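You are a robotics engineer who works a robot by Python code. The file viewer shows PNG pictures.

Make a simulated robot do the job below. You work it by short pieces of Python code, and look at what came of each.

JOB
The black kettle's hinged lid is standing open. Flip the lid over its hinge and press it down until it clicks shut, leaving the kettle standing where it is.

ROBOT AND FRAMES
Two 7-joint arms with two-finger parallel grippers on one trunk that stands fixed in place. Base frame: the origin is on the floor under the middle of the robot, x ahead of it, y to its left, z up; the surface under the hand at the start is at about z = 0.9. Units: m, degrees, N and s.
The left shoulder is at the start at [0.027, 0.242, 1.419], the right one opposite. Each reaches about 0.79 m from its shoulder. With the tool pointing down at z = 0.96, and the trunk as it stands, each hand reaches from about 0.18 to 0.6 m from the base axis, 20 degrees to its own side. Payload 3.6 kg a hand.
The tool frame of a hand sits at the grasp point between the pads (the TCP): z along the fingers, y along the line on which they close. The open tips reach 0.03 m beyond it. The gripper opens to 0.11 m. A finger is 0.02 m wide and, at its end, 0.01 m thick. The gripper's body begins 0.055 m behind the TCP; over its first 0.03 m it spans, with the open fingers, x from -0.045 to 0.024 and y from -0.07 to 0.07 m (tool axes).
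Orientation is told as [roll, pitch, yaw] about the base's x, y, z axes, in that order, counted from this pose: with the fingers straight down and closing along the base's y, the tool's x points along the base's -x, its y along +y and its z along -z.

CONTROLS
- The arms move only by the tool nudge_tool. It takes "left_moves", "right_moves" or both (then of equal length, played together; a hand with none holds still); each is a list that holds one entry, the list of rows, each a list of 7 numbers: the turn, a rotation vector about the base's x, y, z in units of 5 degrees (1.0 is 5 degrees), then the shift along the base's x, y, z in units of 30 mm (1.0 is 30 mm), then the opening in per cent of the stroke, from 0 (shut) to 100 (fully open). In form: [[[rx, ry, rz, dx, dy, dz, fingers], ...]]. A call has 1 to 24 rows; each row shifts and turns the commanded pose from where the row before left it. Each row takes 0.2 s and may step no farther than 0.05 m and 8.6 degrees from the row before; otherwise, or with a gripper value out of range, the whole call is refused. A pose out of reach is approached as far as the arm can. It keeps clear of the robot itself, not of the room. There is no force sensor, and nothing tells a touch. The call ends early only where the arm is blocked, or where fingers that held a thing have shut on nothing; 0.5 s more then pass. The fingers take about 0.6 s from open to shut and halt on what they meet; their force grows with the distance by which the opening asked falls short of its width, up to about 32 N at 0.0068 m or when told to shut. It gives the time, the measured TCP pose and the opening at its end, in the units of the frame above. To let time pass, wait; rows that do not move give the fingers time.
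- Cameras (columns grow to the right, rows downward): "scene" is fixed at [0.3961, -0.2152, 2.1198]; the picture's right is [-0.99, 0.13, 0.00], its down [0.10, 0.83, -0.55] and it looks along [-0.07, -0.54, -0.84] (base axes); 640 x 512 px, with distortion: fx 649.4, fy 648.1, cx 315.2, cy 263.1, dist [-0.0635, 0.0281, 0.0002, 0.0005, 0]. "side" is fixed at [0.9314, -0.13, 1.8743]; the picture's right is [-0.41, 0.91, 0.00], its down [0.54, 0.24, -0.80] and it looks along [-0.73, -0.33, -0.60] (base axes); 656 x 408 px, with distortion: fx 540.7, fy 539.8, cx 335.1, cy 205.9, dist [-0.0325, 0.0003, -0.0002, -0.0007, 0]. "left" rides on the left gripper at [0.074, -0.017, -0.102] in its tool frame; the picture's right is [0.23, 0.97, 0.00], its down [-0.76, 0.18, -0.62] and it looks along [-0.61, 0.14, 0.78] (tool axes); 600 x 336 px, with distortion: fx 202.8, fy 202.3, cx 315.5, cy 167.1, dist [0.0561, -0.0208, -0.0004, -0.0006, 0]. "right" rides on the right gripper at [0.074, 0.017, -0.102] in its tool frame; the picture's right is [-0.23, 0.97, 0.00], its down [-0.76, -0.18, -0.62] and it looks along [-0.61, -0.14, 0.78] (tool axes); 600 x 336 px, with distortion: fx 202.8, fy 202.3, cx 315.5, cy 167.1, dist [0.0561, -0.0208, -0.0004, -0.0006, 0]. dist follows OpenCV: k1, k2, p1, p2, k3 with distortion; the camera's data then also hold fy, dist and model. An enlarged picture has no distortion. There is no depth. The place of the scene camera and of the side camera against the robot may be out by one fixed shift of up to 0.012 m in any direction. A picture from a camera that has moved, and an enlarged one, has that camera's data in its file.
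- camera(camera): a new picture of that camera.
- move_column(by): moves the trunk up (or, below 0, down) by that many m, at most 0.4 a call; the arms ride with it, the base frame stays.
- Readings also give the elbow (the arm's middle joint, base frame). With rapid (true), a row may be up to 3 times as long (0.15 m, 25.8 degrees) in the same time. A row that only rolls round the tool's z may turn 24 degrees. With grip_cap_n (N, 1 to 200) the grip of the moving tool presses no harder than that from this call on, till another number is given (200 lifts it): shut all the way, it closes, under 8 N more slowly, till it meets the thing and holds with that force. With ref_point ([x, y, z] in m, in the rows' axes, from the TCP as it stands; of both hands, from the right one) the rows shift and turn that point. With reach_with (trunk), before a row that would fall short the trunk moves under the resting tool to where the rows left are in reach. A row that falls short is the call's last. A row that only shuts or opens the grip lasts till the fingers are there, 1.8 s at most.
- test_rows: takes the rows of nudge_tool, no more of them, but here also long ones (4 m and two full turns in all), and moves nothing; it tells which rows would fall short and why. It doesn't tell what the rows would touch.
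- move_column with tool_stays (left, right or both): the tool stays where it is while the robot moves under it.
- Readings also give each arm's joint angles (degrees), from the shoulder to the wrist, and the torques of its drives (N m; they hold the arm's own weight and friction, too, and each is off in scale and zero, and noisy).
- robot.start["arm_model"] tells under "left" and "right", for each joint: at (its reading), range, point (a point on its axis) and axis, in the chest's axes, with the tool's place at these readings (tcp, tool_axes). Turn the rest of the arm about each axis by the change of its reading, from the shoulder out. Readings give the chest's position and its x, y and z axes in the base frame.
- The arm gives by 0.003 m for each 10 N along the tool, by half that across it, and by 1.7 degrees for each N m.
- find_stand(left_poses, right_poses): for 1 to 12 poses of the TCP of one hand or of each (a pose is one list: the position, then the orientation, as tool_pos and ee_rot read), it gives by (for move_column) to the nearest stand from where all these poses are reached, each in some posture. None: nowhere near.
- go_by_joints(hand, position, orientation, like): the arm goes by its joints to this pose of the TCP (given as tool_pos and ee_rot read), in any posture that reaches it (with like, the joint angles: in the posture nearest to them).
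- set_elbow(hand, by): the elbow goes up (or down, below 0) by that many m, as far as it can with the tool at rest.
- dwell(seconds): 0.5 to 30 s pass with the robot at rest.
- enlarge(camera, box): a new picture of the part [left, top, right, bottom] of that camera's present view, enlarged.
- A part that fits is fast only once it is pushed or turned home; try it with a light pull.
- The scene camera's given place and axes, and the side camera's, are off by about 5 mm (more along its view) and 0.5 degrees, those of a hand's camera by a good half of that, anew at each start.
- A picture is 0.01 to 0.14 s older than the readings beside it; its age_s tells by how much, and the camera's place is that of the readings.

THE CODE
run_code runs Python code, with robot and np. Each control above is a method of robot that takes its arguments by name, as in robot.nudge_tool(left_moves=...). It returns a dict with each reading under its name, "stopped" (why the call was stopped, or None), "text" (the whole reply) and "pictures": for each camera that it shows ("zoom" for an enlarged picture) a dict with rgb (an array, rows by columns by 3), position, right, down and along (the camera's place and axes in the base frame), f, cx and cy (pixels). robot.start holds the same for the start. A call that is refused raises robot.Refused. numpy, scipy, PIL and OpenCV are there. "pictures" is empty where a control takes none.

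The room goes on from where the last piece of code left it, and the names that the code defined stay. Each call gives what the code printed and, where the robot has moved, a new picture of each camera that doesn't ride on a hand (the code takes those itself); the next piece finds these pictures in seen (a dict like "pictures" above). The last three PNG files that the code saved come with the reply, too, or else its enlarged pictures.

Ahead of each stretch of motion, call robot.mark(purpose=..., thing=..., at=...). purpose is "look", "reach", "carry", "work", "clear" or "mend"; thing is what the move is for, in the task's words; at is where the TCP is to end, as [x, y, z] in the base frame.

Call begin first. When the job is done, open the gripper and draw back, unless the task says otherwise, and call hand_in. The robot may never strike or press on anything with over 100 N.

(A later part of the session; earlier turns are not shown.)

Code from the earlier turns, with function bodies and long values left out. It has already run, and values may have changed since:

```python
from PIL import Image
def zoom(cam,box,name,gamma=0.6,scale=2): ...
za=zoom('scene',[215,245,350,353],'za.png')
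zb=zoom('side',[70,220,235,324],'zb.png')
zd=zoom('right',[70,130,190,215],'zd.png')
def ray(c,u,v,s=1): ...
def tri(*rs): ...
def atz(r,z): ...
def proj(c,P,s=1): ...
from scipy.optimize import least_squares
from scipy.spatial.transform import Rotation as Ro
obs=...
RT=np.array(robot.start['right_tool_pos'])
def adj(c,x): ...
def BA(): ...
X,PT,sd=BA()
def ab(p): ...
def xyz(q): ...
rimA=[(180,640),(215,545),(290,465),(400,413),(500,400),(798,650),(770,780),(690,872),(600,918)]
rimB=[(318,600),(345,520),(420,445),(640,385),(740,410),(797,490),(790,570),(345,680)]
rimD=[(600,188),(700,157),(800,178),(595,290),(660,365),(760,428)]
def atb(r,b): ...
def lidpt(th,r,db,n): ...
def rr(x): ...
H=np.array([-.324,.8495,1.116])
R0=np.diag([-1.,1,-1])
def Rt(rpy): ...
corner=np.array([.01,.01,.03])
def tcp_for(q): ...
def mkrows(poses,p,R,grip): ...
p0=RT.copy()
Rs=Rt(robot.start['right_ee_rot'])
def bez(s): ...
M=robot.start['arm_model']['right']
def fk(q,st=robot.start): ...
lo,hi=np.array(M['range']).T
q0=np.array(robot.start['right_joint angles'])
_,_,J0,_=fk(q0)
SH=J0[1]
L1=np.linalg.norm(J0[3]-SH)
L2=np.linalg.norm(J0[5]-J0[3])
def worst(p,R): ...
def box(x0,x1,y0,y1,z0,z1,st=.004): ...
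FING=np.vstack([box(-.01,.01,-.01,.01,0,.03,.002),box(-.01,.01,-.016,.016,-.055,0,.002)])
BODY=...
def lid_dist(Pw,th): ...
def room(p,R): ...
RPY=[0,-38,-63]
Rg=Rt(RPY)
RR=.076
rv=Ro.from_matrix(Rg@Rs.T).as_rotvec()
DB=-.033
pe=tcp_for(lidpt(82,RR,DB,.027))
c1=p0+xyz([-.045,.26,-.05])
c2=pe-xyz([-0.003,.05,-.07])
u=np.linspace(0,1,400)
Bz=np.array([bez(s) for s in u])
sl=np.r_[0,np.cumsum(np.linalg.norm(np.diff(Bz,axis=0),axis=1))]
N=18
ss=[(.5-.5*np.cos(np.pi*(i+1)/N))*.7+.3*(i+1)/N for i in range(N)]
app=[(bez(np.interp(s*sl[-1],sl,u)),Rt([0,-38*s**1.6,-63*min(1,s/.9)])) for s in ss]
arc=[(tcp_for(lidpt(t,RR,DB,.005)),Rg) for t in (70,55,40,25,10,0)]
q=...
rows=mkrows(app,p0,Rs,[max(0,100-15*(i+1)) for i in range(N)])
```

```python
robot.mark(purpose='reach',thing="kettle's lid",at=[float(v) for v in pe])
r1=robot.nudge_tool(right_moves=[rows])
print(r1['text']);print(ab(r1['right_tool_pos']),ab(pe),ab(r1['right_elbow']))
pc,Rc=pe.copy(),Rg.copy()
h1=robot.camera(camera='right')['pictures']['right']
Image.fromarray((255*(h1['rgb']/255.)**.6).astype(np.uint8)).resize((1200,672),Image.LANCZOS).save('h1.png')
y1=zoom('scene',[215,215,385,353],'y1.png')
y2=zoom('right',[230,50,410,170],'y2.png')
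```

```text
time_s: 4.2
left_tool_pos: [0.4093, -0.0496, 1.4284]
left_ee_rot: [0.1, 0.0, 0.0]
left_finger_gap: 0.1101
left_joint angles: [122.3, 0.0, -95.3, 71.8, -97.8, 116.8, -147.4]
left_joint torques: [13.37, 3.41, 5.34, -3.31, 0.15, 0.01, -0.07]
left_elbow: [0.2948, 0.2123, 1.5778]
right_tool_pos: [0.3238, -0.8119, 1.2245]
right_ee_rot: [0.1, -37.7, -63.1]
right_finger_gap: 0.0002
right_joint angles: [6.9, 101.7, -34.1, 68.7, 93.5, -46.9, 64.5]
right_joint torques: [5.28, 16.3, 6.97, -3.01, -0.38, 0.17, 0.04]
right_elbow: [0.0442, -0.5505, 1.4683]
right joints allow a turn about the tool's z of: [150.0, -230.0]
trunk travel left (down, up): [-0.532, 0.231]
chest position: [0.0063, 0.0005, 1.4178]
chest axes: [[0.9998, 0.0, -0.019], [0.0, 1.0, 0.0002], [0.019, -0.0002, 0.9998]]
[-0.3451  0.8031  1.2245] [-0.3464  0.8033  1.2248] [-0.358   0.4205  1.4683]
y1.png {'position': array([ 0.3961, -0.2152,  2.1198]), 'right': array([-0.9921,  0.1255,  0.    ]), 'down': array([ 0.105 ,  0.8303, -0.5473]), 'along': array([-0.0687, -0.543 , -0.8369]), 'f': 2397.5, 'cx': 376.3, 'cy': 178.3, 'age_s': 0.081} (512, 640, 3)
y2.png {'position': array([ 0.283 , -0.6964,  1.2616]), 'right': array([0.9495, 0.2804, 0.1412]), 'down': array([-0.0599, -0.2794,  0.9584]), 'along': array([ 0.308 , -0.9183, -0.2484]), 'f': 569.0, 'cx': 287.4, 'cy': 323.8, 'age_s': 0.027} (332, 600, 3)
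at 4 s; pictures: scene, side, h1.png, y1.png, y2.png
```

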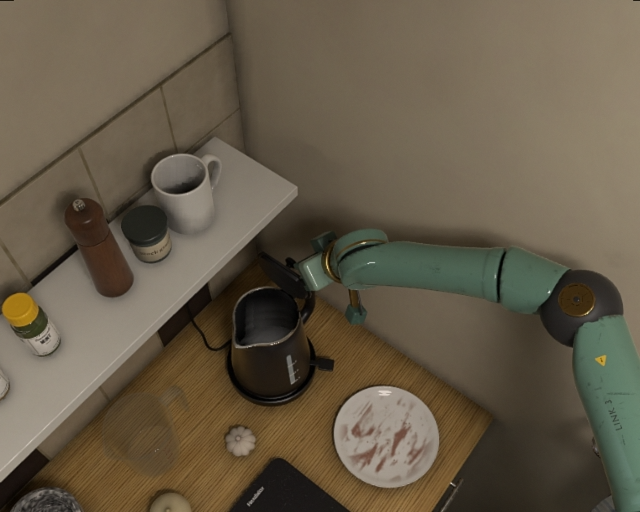

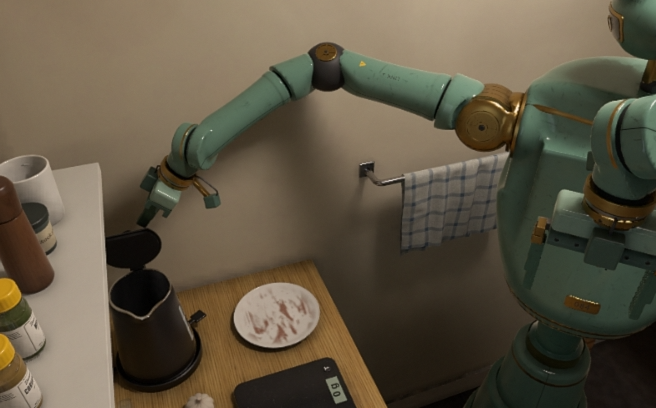

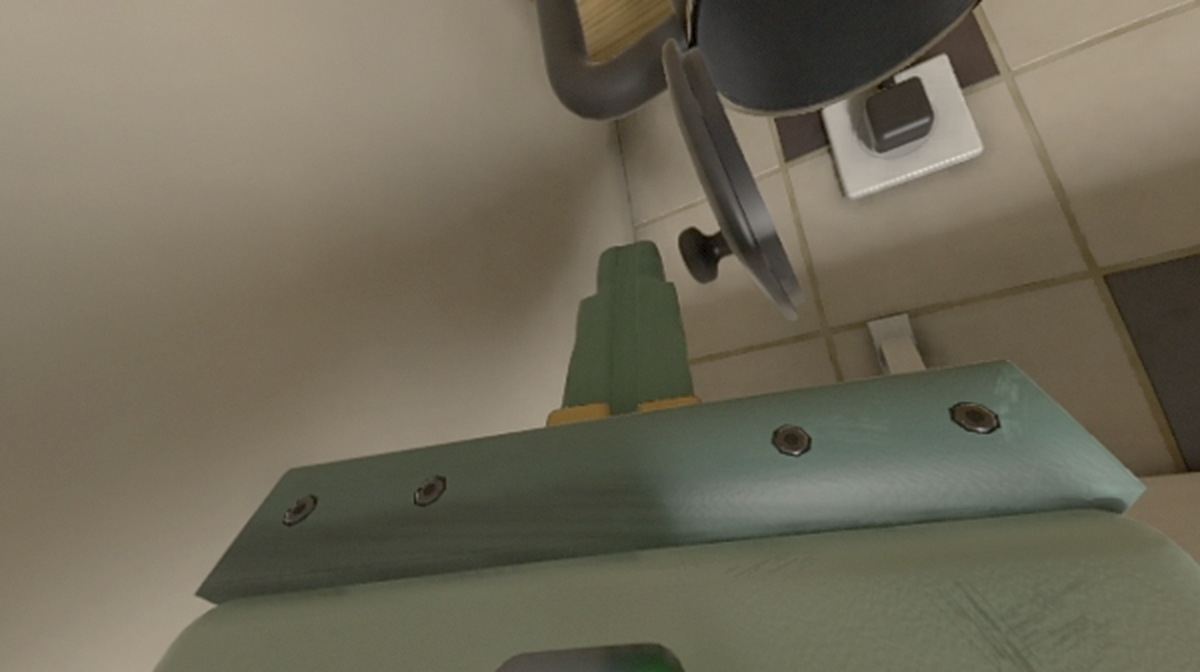

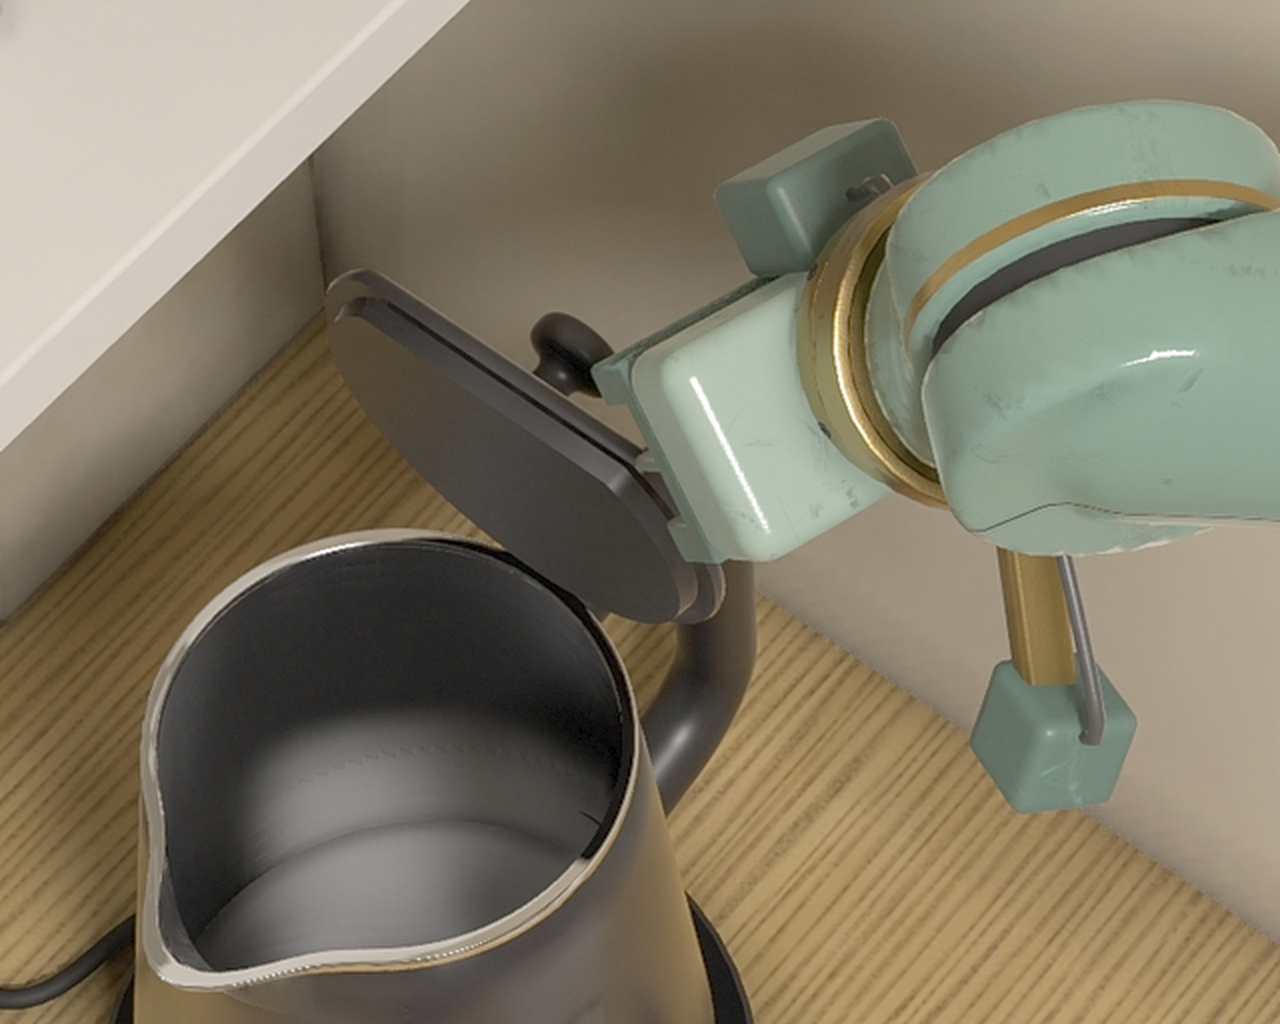

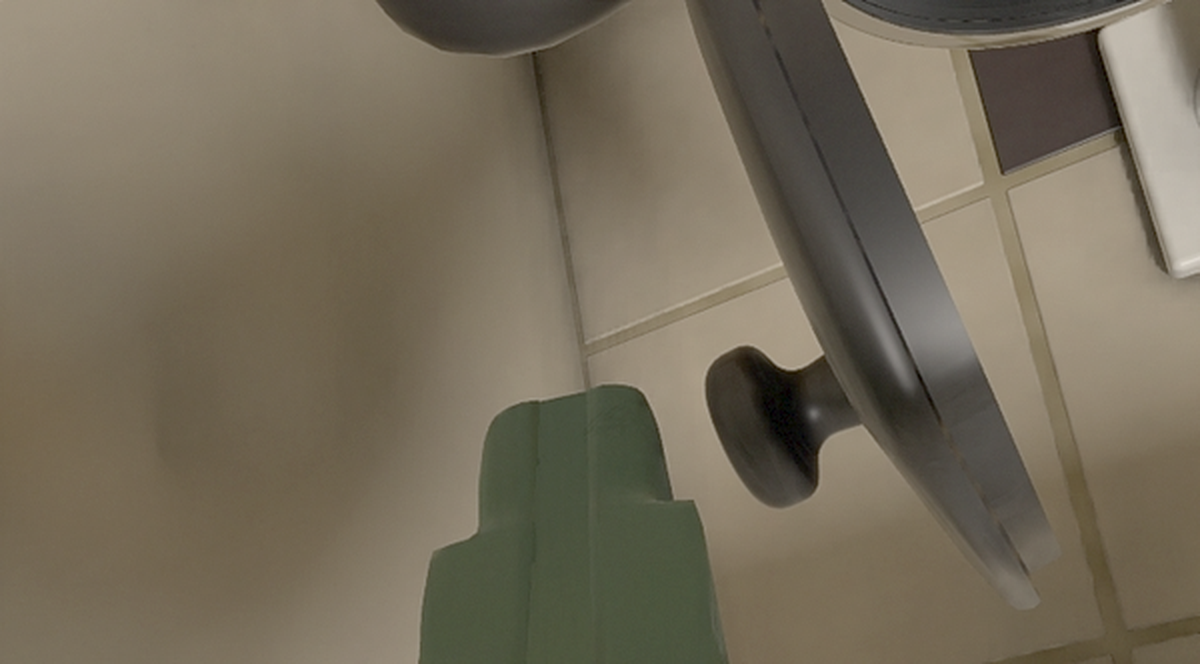

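```python
y2['cam']='right';y1['cam']='scene';h1['cam']='right'
Y=adj(y2,X)
for n in('knob','plugN','plugF'):print(n,proj(Y,PT[n],2))
obs['knob'].append((y2,765,426));obs['plugF'].append((y2,1059,552));obs['plugN'].append((y2,976,355))
X,PT,sd=BA()
for (n,p),e in zip(PT.items(),sd): print(n,ab(p),e)
Y=adj(y2,X)
def lidco(q,th):
    d=q-H;t=np.radians(th);return np.array([d[0]*np.cos(t)+d[2]*np.sin(t),d[1],-d[0]*np.sin(t)+d[2]*np.cos(t)])
for b in(.80,.817,.85): print(b,[lidco(atb(ray(Y,*p,2),b),82.4) for p in[(783,265),(825,357),(862,425)]])
print('knob top',lidco(atb(ray(Y,722,440,2),.85),82.4))
Rm=Rt(r1['right_ee_rot']);print('corner px',proj(Y,np.array(r1['right_tool_pos'])+Rm@corner,2),lidco(ab(np.array(r1['right_tool_pos'])+Rm@corner),82.4))
A_,B_,D_=[adj(c,X) for c in (za,zb,zd)]
def rr(x):
    r=[]
    for c,ps in ((A_,rimA),(B_,rimB),(D_,rimD)):
        for p in ps: r.append(np.linalg.norm(ab(atz(ray(c,*p,2),x[2]))[:2]-x[:2])-x[3])
    return r
print('rim',least_squares(rr,[-.26,.85,1.11,.06]).x)
y3=zoom('side',[80,170,240,290],'y3.png')
```

```text
knob [[745.004  440.2776]]
plugN [[944.9946 377.1596]]
plugF [[1038.6313  556.8113]]
25.727913231560304
[[-0.0013 -0.0035 -0.0006  0.0055  0.0021 -0.0056]
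 [ 0.0009  0.0029  0.0016 -0.0022 -0.0011 -0.0018]
 [ 0.0003  0.0004  0.0074 -0.0038  0.0042  0.0005]
 [ 0.0006 -0.      0.0016 -0.0005  0.0016  0.0005]] [ 0.0053 -0.0039 -0.0016]
plugN [-0.3022  0.8118  1.2105] [0.0008 0.0014 0.0009]
plugF [-0.3019  0.8865  1.213 ] [0.001  0.0016 0.001 ]
knob [-0.3338  0.8478  1.1943] [0.0009 0.0018 0.0011]
spout [-0.1829  0.85    1.1106] [0.0011 0.0017 0.0018]
hingeN [-0.3192  0.8348  1.113 ] [0.001  0.0019 0.0015]
hingeF [-0.3196  0.862   1.1119] [0.001  0.002  0.0016]
garlic [-0.0927  0.7861  0.9523] [0.0012 0.0018 0.0023]
dot [-0.2484  0.6011  0.9085] [0.0012 0.0019 0.0029]
T [-0.0932  0.5242  0.9226] [0.0014 0.0014 0.0027]
d1 [-0.069   0.5353  0.9195] [0.0014 0.0014 0.0027]
d2 [-0.0688  0.5116  0.9198] [0.0014 0.0013 0.0027]
d3 [-0.0085  0.5118  0.9206] [0.0014 0.0012 0.0027]
d4 [-0.0084  0.5352  0.9207] [0.0014 0.0013 0.0026]
gaugeB [-0.2337  0.7755  0.9582] [0.0011 0.002  0.0024]
gaugeT [-0.2421  0.7847  1.0596] [0.001  0.0018 0.0019]
sw [-0.315   0.7521  0.9424] [0.0011 0.0022 0.0026]
shelfT [-0.3775  0.8676  1.3391] [0.001  0.002  0.0011]
shelfB [-0.3771  0.8662  1.3213] [0.001  0.002  0.0012]
shelfBack [-0.3771  1.0423  1.3419] [0.0014 0.0026 0.0013]
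0.8 [array([ 0.0841, -0.0495,  0.0036]), array([ 0.0951, -0.0495,  0.003 ]), array([ 0.1031, -0.0495,  0.0021])]
0.817 [array([ 0.0736, -0.0325,  0.0058]), array([ 0.0865, -0.0325,  0.0051]), array([ 0.0958, -0.0325,  0.004 ])]
0.85 [array([0.0531, 0.0005, 0.01  ]), array([0.0696, 0.0005, 0.0091]), array([0.0815, 0.0005, 0.0077])]
knob top [0.0742 0.0005 0.027 ]
corner px [[639.0844 358.2232]] [ 0.076  -0.0334  0.0251]
rim [-0.2601  0.8482  1.1122  0.0582]
y3.png {'position': array([ 0.9314, -0.13  ,  1.8743]), 'right': array([-0.4091,  0.9125,  0.    ]), 'down': array([ 0.5441,  0.2439, -0.8028]), 'along': array([-0.7326, -0.3284, -0.5962]), 'f': 1838.1, 'cx': 926.3, 'cy': 123.0, 'age_s': 0.104} (412, 656, 3)
at 4 s; pictures: y3.png
```

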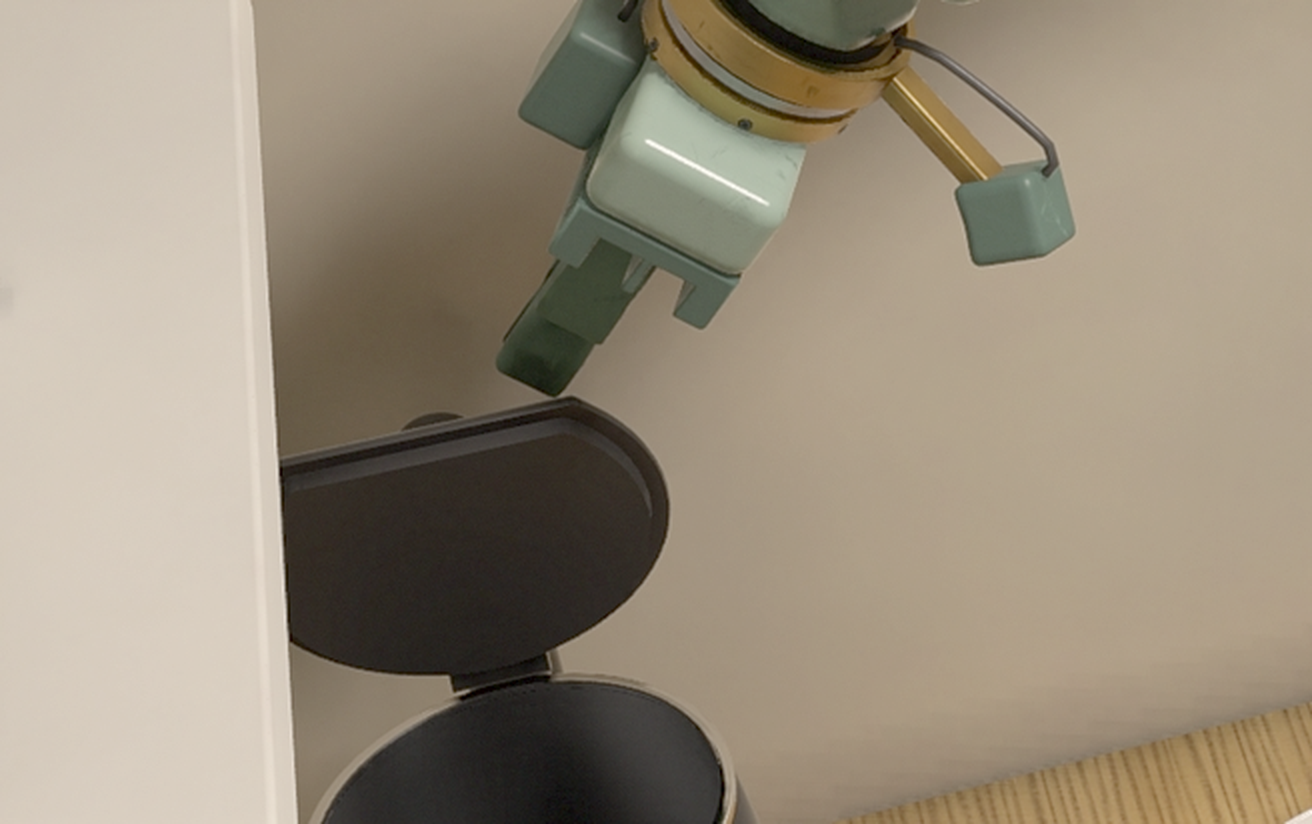

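```python
H=np.array([-.3215,.8483,1.116])
way=[(82,.076,.016),(80,.076,.007),(72,.077,.006),(63,.078,.006),(54,.079,.006),(45,.080,.006),(36,.081,.006),(27,.082,.006),(19,.083,.006),(12,.083,.006),(7,.083,.006),(4,.083,.006)]
arc=[(tcp_for(lidpt(t,r,DB,n)),Rg) for t,r,n in way]
for (p,R),w in zip(arc,way): print(ab(p),np.round(lid_dist(FING@R.T+p,w[0]),4))
robot.mark(purpose='work',thing="kettle's lid",at=[float(v) for v in arc[-1][0]])
r2=robot.nudge_tool(right_moves=[mkrows(arc,pc,Rc,0)]);pc=arc[-1][0]
print(r2['text']);print(ab(r2['right_tool_pos']),ab(pc),ab(r2['right_elbow']))
def look():
    return zoom('scene',[205,255,365,405],'y1.png'),zoom('right',[230,50,410,170],'y2.png'),zoom('side',[90,240,210,330],'y3.png')
L2_=look()
```

```text
[-0.333   0.8021  1.2233] [0.0042 0.0089]
[-0.3214  0.8021  1.2219] [0.0007 0.0087]
[-0.3097  0.8021  1.2209] [0.001  0.0087]
[-0.2977  0.8021  1.218 ] [0.001  0.0085]
[-0.2862  0.8021  1.2132] [0.001  0.0082]
[-0.2754  0.8021  1.2066] [0.001  0.0078]
[-0.2657  0.8021  1.1983] [0.001  0.0074]
[-0.2574  0.8021  1.1884] [0.001  0.0071]
[-0.2512  0.8021  1.1785] [0.001  0.0068]
[-0.2478  0.8021  1.1689] [0.001  0.0064]
[-0.2461  0.8021  1.1619] [0.001  0.0062]
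[-0.2454  0.8021  1.1576] [0.001  0.0061]
time_s: 7.1
left_tool_pos: [0.4093, -0.0497, 1.4284]
left_ee_rot: [0.1, 0.0, 0.0]
left_finger_gap: 0.1101
left_joint angles: [122.3, 0.0, -95.3, 71.8, -97.8, 116.8, -147.4]
left_joint torques: [13.26, 3.77, 5.24, -3.15, 0.16, -0.04, -0.08]
left_elbow: [0.2948, 0.2123, 1.5778]
right_tool_pos: [0.3937, -0.7415, 1.1567]
right_ee_rot: [0.1, -37.7, -63.1]
right_finger_gap: 0.0002
right_joint angles: [12.1, 77.4, -15.3, 73.4, 66.4, -71.1, 80.5]
right_joint torques: [7.71, 15.38, 7.75, 0.97, -0.4, 0.22, -0.04]
right_elbow: [0.0696, -0.5464, 1.3523]
right joints allow a turn about the tool's z of: [220.0, -250.0]
trunk travel left (down, up): [-0.532, 0.231]
chest position: [0.0064, 0.0004, 1.4178]
chest axes: [[0.9998, 0.0, -0.0191], [0.0, 1.0, 0.0003], [0.0191, -0.0003, 0.9998]]
[-0.2459  0.8027  1.1567] [-0.2454  0.8021  1.1576] [-0.3371  0.4356  1.3523]
y1.png {'position': array([ 0.3961, -0.2152,  2.1198]), 'right': array([-0.9921,  0.1255,  0.    ]), 'down': array([ 0.105 ,  0.8303, -0.5473]), 'along': array([-0.0687, -0.543 , -0.8369]), 'f': 2201.0, 'cx': 422.9, 'cy': 27.6, 'age_s': 0.109} (512, 640, 3)
y2.png {'position': array([ 0.3536, -0.6235,  1.1938]), 'right': array([0.9491, 0.2819, 0.1408]), 'down': array([-0.0594, -0.2789,  0.9585]), 'along': array([ 0.3095, -0.918 , -0.2479]), 'f': 569.0, 'cx': 287.4, 'cy': 323.8, 'age_s': 0.022} (332, 600, 3)
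y3.png {'position': array([ 0.9314, -0.13  ,  1.8743]), 'right': array([-0.4091,  0.9125,  0.    ]), 'down': array([ 0.5441,  0.2439, -0.8028]), 'along': array([-0.7326, -0.3284, -0.5962]), 'f': 2441.2, 'cx': 1168.2, 'cy': -154.5, 'age_s': 0.065} (412, 656, 3)
at 7 s; pictures: scene, side, y1.png, y2.png, y3.png
```

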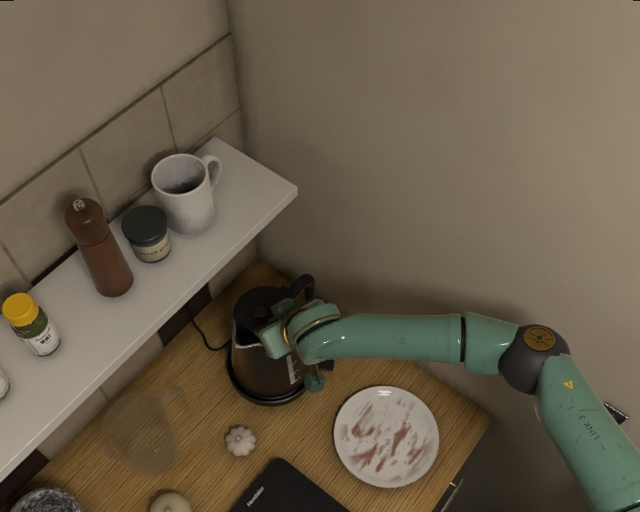

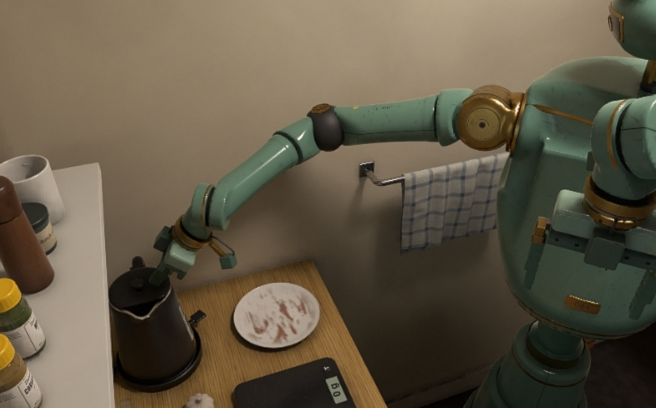

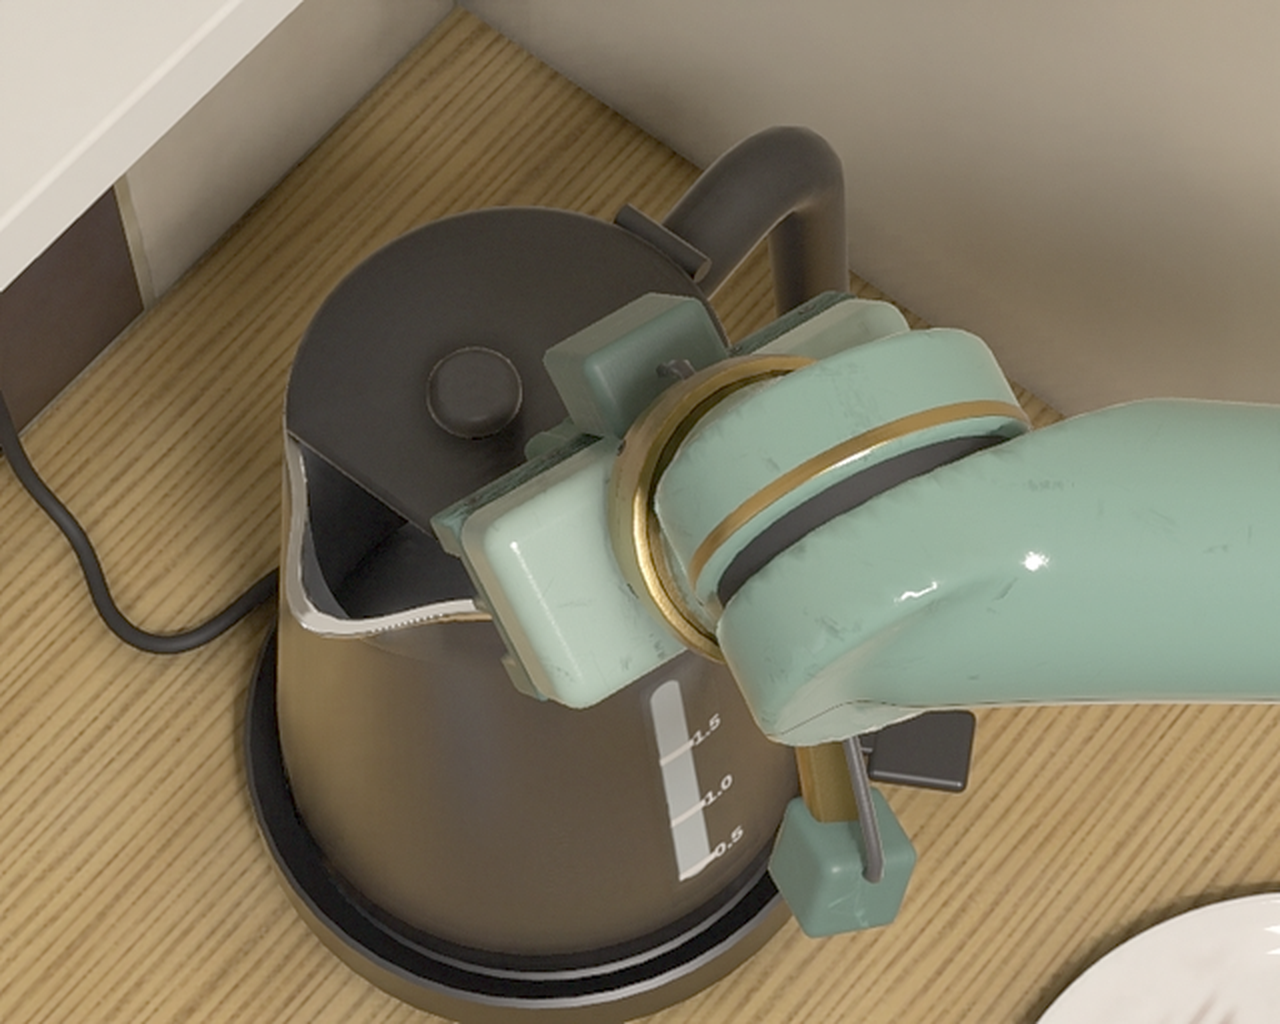

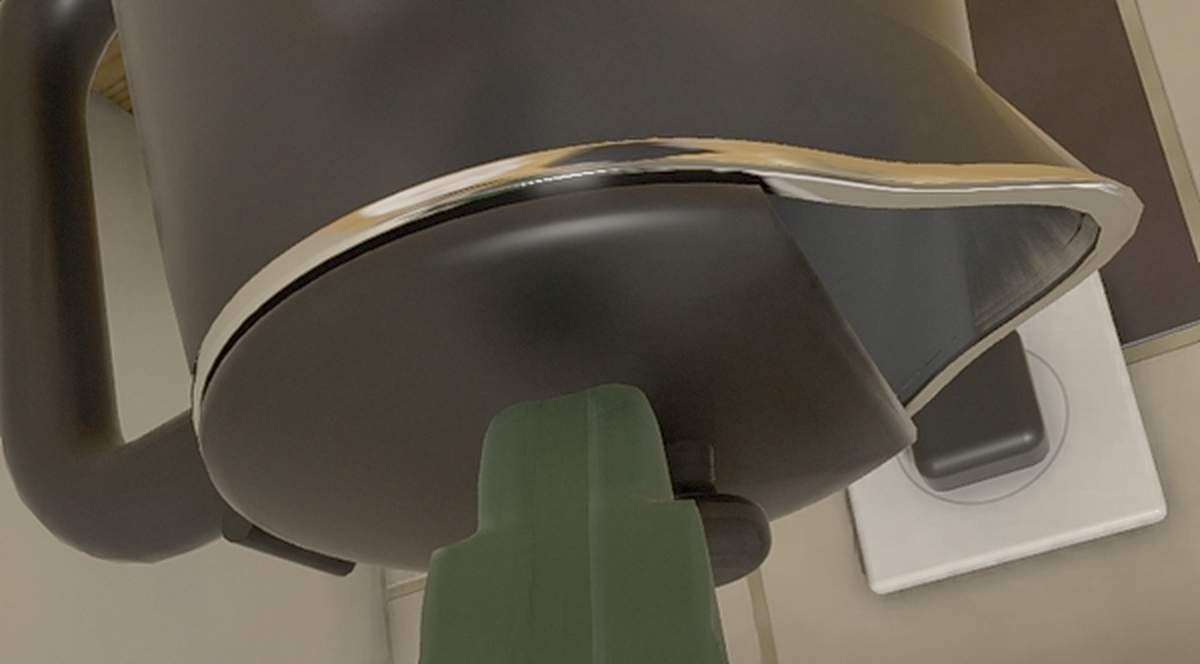

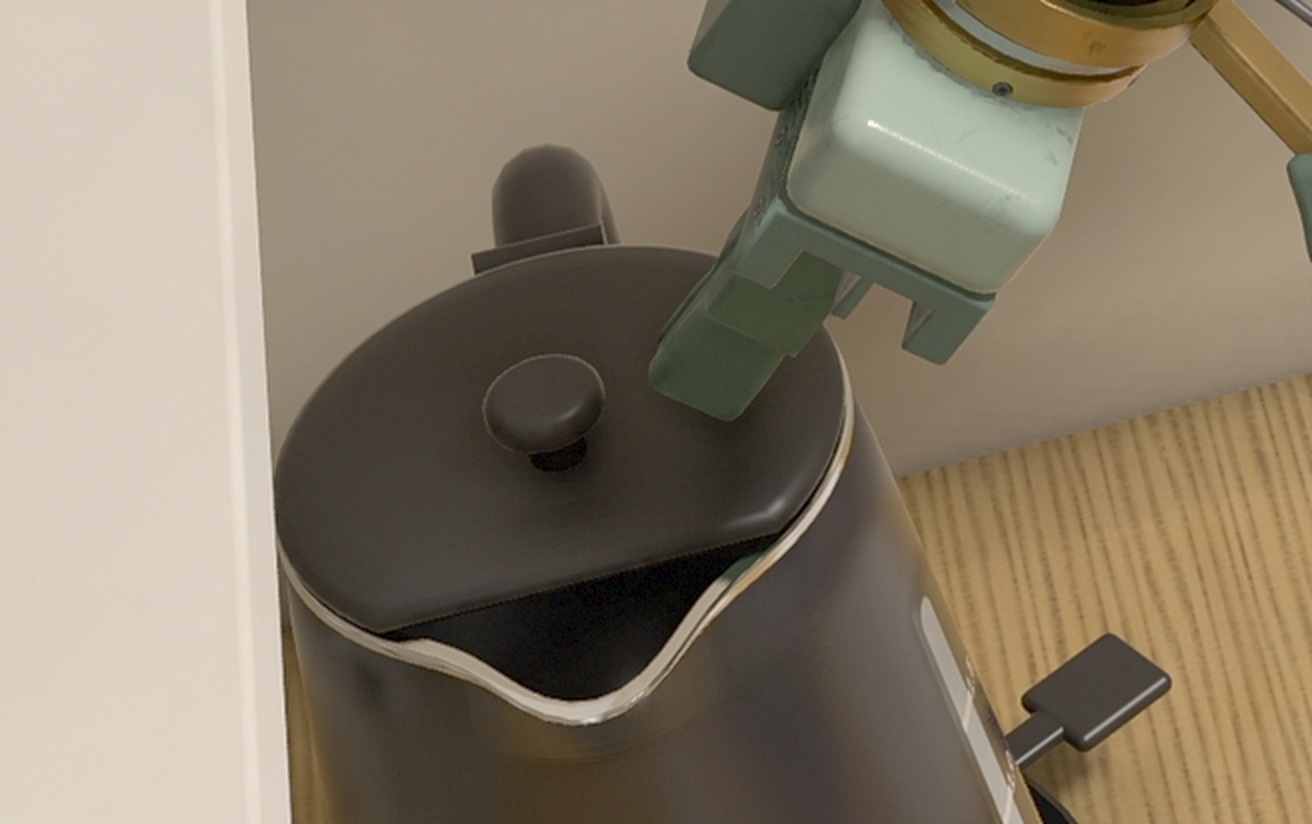

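```python
for z,n in zip(L2_,['scene','right','side']): z['cam']=n
a2,r2c,b2=[adj(z,X) for z in L2_]
k,e=tri(ray(a2,474,392,2),ray(b2,545,404,2));k=ab(k);print('knob',k,e)
k0=ab(PT['knob'])-H;k1=k-H
print(np.hypot(k0[0],k0[2]),np.hypot(k1[0],k1[2]),np.degrees(np.arctan2(k0[2],k0[0])-np.arctan2(k1[2],k1[0])))
c,e=tri(ray(r2c,762,187,2),ray(b2,779,533,2));print('lid corner',ab(c),e)
print('stem base',atb(ray(b2,559,452,2),.8483),atb(ray(r2c,688,452,2),.8483))
print('hinge',ab(tri(ray(a2,702,268,2),ray(r2c,238,526,2))[0]))
print('tip',ab(np.array(r2['right_tool_pos'])+Rt(r2['right_ee_rot'])@corner))
q=np.array(r2['right_joint angles']);p,R,J,Ax=fk(q,r2);tip=p+R@np.array([.01,0,.03])
Jv=np.cross(Ax,tip-J);print(Jv)
f0=zoom('right',[300,55,370,95],'f0.png');g0=zoom('side',[108,280,172,322],'g0.png')
```

```text
knob [-0.248   0.8486  1.1379] [0.0006, 0.0006]
0.07924129831774457 0.07666815665402016 82.32344619599824
lid corner [-0.2169  0.8083  1.1155] [0.0008, 0.0008]
stem base [-0.2487  0.8483  1.1226] [-0.2446  0.8483  1.1256]
hinge [-0.3215  0.835   1.1175]
tip [-0.2396  0.8157  1.1269]
[[ 0.2908 -0.      0.3714]
 [-0.0971 -0.3565  0.4982]
 [ 0.175  -0.0675  0.3413]
 [ 0.2463  0.3385  0.0532]
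 [ 0.026   0.1666 -0.0959]
 [ 0.1835  0.0644  0.0191]
 [ 0.0089  0.0045  0.0001]]
f0.png {'position': array([ 0.3536, -0.6235,  1.1938]), 'right': array([0.9491, 0.2819, 0.1408]), 'down': array([-0.0594, -0.2789,  0.9585]), 'along': array([ 0.3095, -0.918 , -0.2479]), 'f': 1722.6, 'cx': 136.3, 'cy': 939.1, 'age_s': 0.022} (332, 600, 3)
g0.png {'position': array([ 0.9314, -0.13  ,  1.8743]), 'right': array([-0.4091,  0.9125,  0.    ]), 'down': array([ 0.5441,  0.2439, -0.8028]), 'along': array([-0.7326, -0.3284, -0.5962]), 'f': 5218.1, 'cx': 2220.2, 'cy': -719.0, 'age_s': 0.065} (412, 656, 3)
at 7 s; pictures: f0.png, g0.png
```

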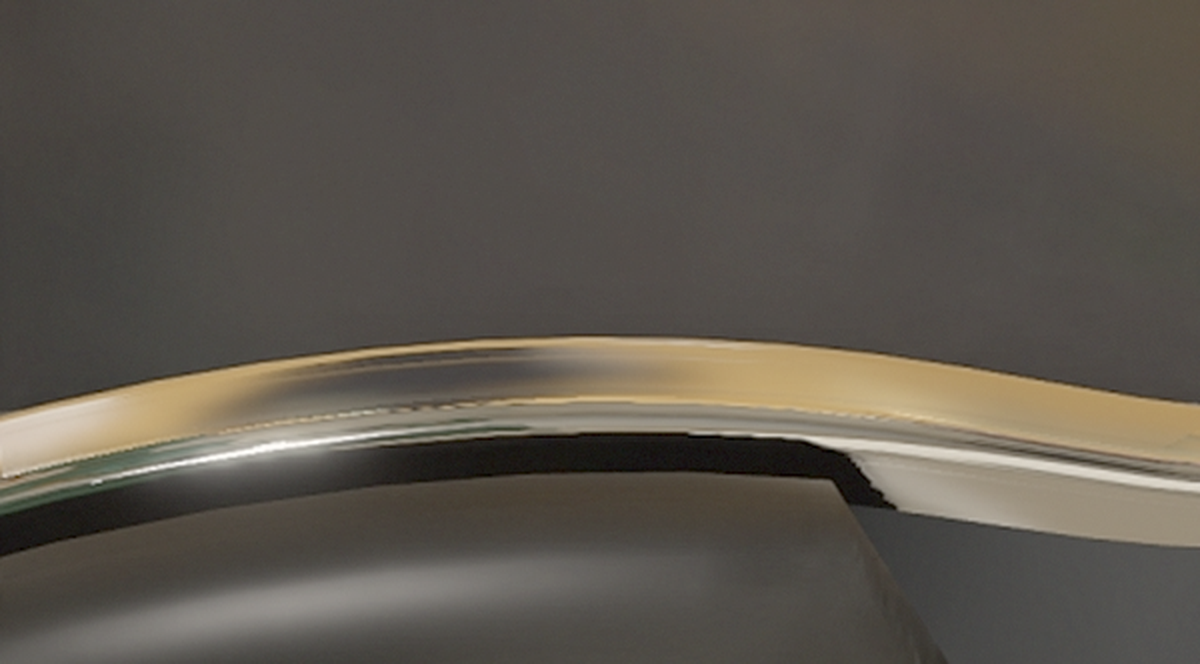

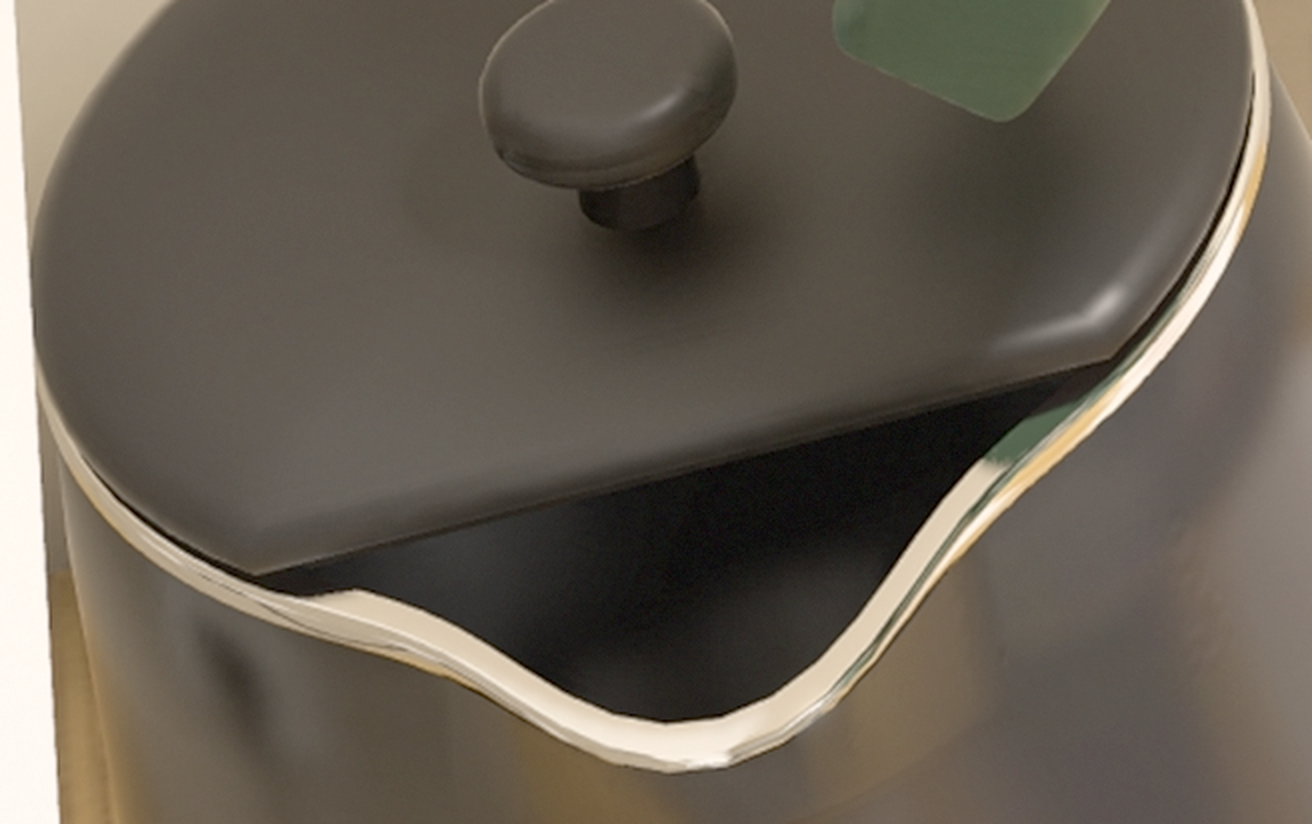

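```python
pr=[(pc+np.array([0,0,-d]),Rg) for d in (.004,.007,.009,.011)]
robot.mark(purpose='work',thing="kettle's lid",at=[float(v) for v in pr[-1][0]])
r3=robot.nudge_tool(right_moves=[mkrows(pr,pc,Rc,0)]);pc=pr[-1][0]
print(r3['text']);print(ab(r3['right_tool_pos']),ab(pc))
dt=np.array(r3['right_joint torques'])-r2['right_joint torques'];print(dt,np.linalg.lstsq(Jv,dt,rcond=None)[0])
f1=zoom('right',[300,55,370,95],'f1.png');g1=zoom('side',[108,280,172,322],'g1.png');y=zoom('right',[230,50,410,170],'y2.png')
```

```text
time_s: 8.2
left_tool_pos: [0.408, -0.0514, 1.4284]
left_ee_rot: [0.1, 0.0, 0.0]
left_finger_gap: 0.1101
left_joint angles: [122.3, 0.0, -95.3, 71.8, -97.8, 116.8, -147.4]
left_joint torques: [12.82, 4.34, 5.37, -2.87, 0.16, -0.04, -0.06]
left_elbow: [0.2948, 0.2123, 1.5778]
right_tool_pos: [0.3949, -0.7403, 1.149]
right_ee_rot: [0.4, -37.9, -63.1]
right_finger_gap: 0.0002
right_joint angles: [12.3, 76.2, -15.7, 72.5, 65.0, -70.1, 80.1]
right_joint torques: [6.12, 13.01, 6.37, 0.78, -0.11, 0.24, 0.03]
right_elbow: [0.0683, -0.5412, 1.3428]
right joints allow a turn about the tool's z of: [220.0, -250.0]
trunk travel left (down, up): [-0.532, 0.231]
chest position: [0.0072, 0.0007, 1.42]
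chest axes: [[0.9998, -0.0001, -0.0186], [0.0001, 1.0, -0.0004], [0.0186, 0.0004, 0.9998]]
[-0.2442  0.8027  1.149 ] [-0.2454  0.8021  1.1466]
[-1.59 -2.37 -1.38 -0.19  0.29  0.02  0.07] [ 1.0803 -0.6796 -4.9668]
f1.png {'position': array([ 0.354 , -0.6247,  1.1844]), 'right': array([0.9487, 0.2818, 0.1435]), 'down': array([-0.0634, -0.2749,  0.9594]), 'along': array([ 0.3098, -0.9193, -0.2429]), 'f': 1722.6, 'cx': 136.3, 'cy': 939.1, 'age_s': 0.053} (332, 600, 3)
g1.png {'position': array([ 0.9314, -0.13  ,  1.8743]), 'right': array([-0.4091,  0.9125,  0.    ]), 'down': array([ 0.5441,  0.2439, -0.8028]), 'along': array([-0.7326, -0.3284, -0.5962]), 'f': 5218.1, 'cx': 2220.2, 'cy': -719.0, 'age_s': 0.097} (412, 656, 3)
y2.png {'position': array([ 0.354 , -0.6247,  1.1844]), 'right': array([0.9487, 0.2818, 0.1435]), 'down': array([-0.0634, -0.2749,  0.9594]), 'along': array([ 0.3098, -0.9193, -0.2429]), 'f': 569.0, 'cx': 287.4, 'cy': 323.8, 'age_s': 0.053} (332, 600, 3)
at 8 s; pictures: scene, side, f1.png, g1.png, y2.png
```

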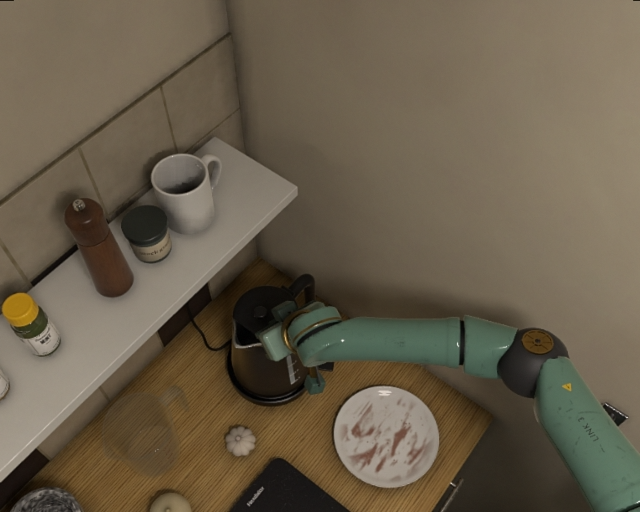

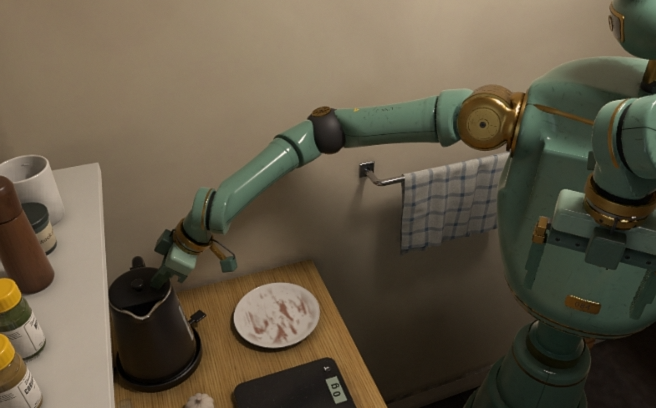

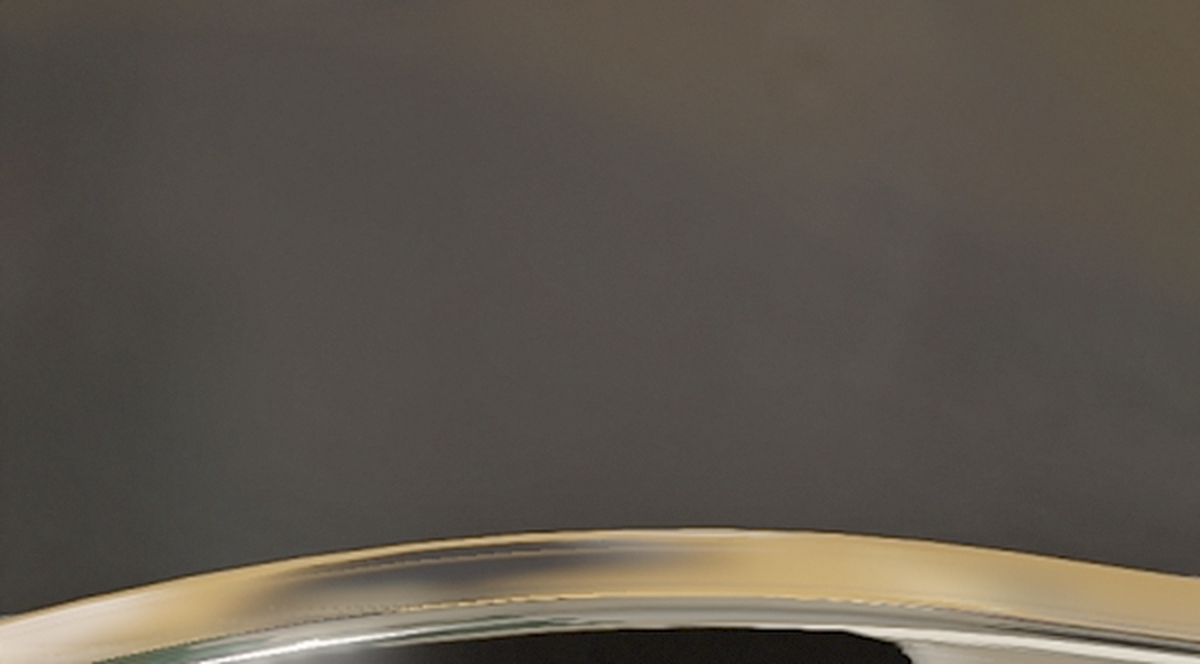

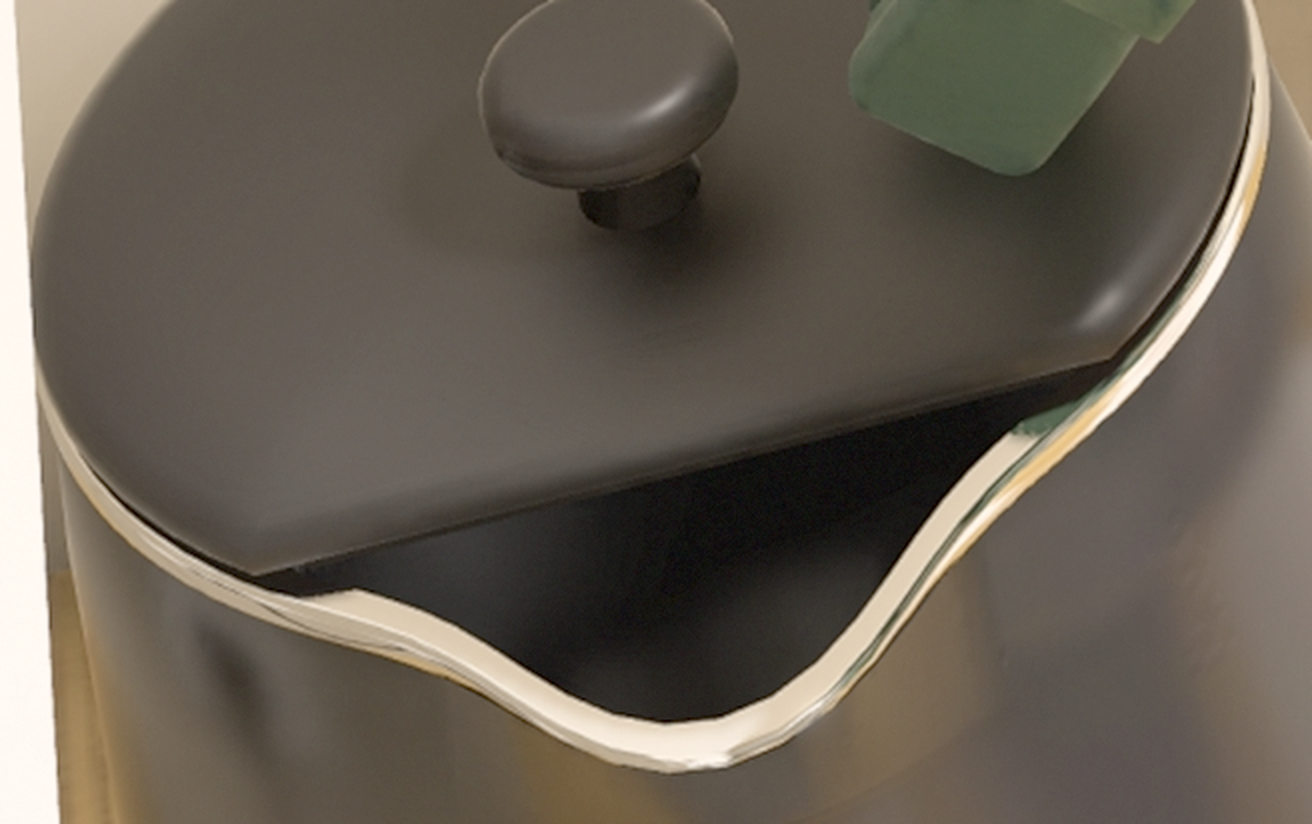

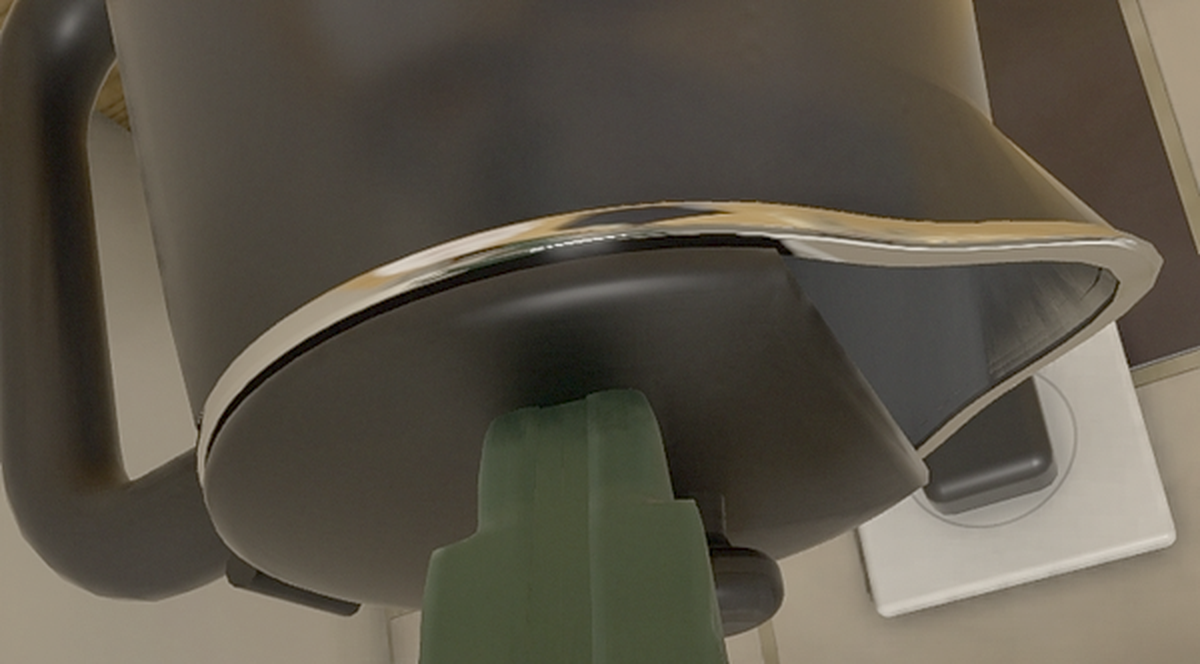

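```python
pr=[(pc+np.array([0,0,-d]),Rg) for d in (.002,.004,.006)]
robot.mark(purpose='work',thing="kettle's lid",at=[float(v) for v in pr[-1][0]])
r4=robot.nudge_tool(right_moves=[mkrows(pr,pc,Rc,0)]);pc=pr[-1][0]
print(r4['text']);print(ab(r4['right_tool_pos']),ab(pc))
dt=np.array(r4['right_joint torques'])-r2['right_joint torques'];print(dt,np.linalg.lstsq(Jv,dt,rcond=None)[0])
f2=zoom('right',[300,67,370,107],'f1.png');g2=zoom('side',[108,280,172,322],'g1.png');y=zoom('right',[230,50,410,170],'y2.png')
```

```text
time_s: 9.0
left_tool_pos: [0.4065, -0.0484, 1.4287]
left_ee_rot: [0.0, 0.0, 0.0]
left_finger_gap: 0.1101
left_joint angles: [122.3, 0.1, -95.3, 71.9, -97.8, 116.7, -147.3]
left_joint torques: [13.0, 4.29, 5.29, -3.18, 0.13, 0.01, -0.11]
left_elbow: [0.2948, 0.2123, 1.5778]
right_tool_pos: [0.3948, -0.74, 1.1487]
right_ee_rot: [0.4, -38.6, -63.3]
right_finger_gap: 0.0002
right_joint angles: [12.0, 76.1, -15.7, 72.6, 64.0, -69.5, 80.7]
right_joint torques: [2.17, 7.31, 2.93, 0.56, 1.04, 0.23, 0.06]
right_elbow: [0.0709, -0.5417, 1.3416]
right joints allow a turn about the tool's z of: [230.0, -250.0]
trunk travel left (down, up): [-0.532, 0.231]
chest position: [0.0062, 0.0014, 1.4197]
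chest axes: [[0.9998, -0.0001, -0.0181], [0.0001, 1.0, -0.0012], [0.0181, 0.0012, 0.9998]]
[-0.2441  0.8024  1.1487] [-0.2454  0.8021  1.1406]
[-5.54 -8.07 -4.82 -0.41  1.44  0.01  0.1 ] [  1.8763  -0.2094 -15.8715]
f1.png {'position': array([ 0.3537, -0.6236,  1.1833]), 'right': array([0.9482, 0.2829, 0.1453]), 'down': array([-0.0682, -0.2654,  0.9617]), 'along': array([ 0.3106, -0.9217, -0.2324]), 'f': 1710.8, 'cx': 137.0, 'cy': 835.4, 'age_s': 0.028} (332, 600, 3)
g1.png {'position': array([ 0.9314, -0.13  ,  1.8743]), 'right': array([-0.4091,  0.9125,  0.    ]), 'down': array([ 0.5441,  0.2439, -0.8028]), 'along': array([-0.7326, -0.3284, -0.5962]), 'f': 5218.1, 'cx': 2220.2, 'cy': -719.0, 'age_s': 0.105} (412, 656, 3)
y2.png {'position': array([ 0.3537, -0.6236,  1.1833]), 'right': array([0.9482, 0.2829, 0.1453]), 'down': array([-0.0682, -0.2654,  0.9617]), 'along': array([ 0.3106, -0.9217, -0.2324]), 'f': 569.0, 'cx': 287.4, 'cy': 323.8, 'age_s': 0.028} (332, 600, 3)
at 9 s; pictures: scene, side, f1.png, g1.png, y2.png
```

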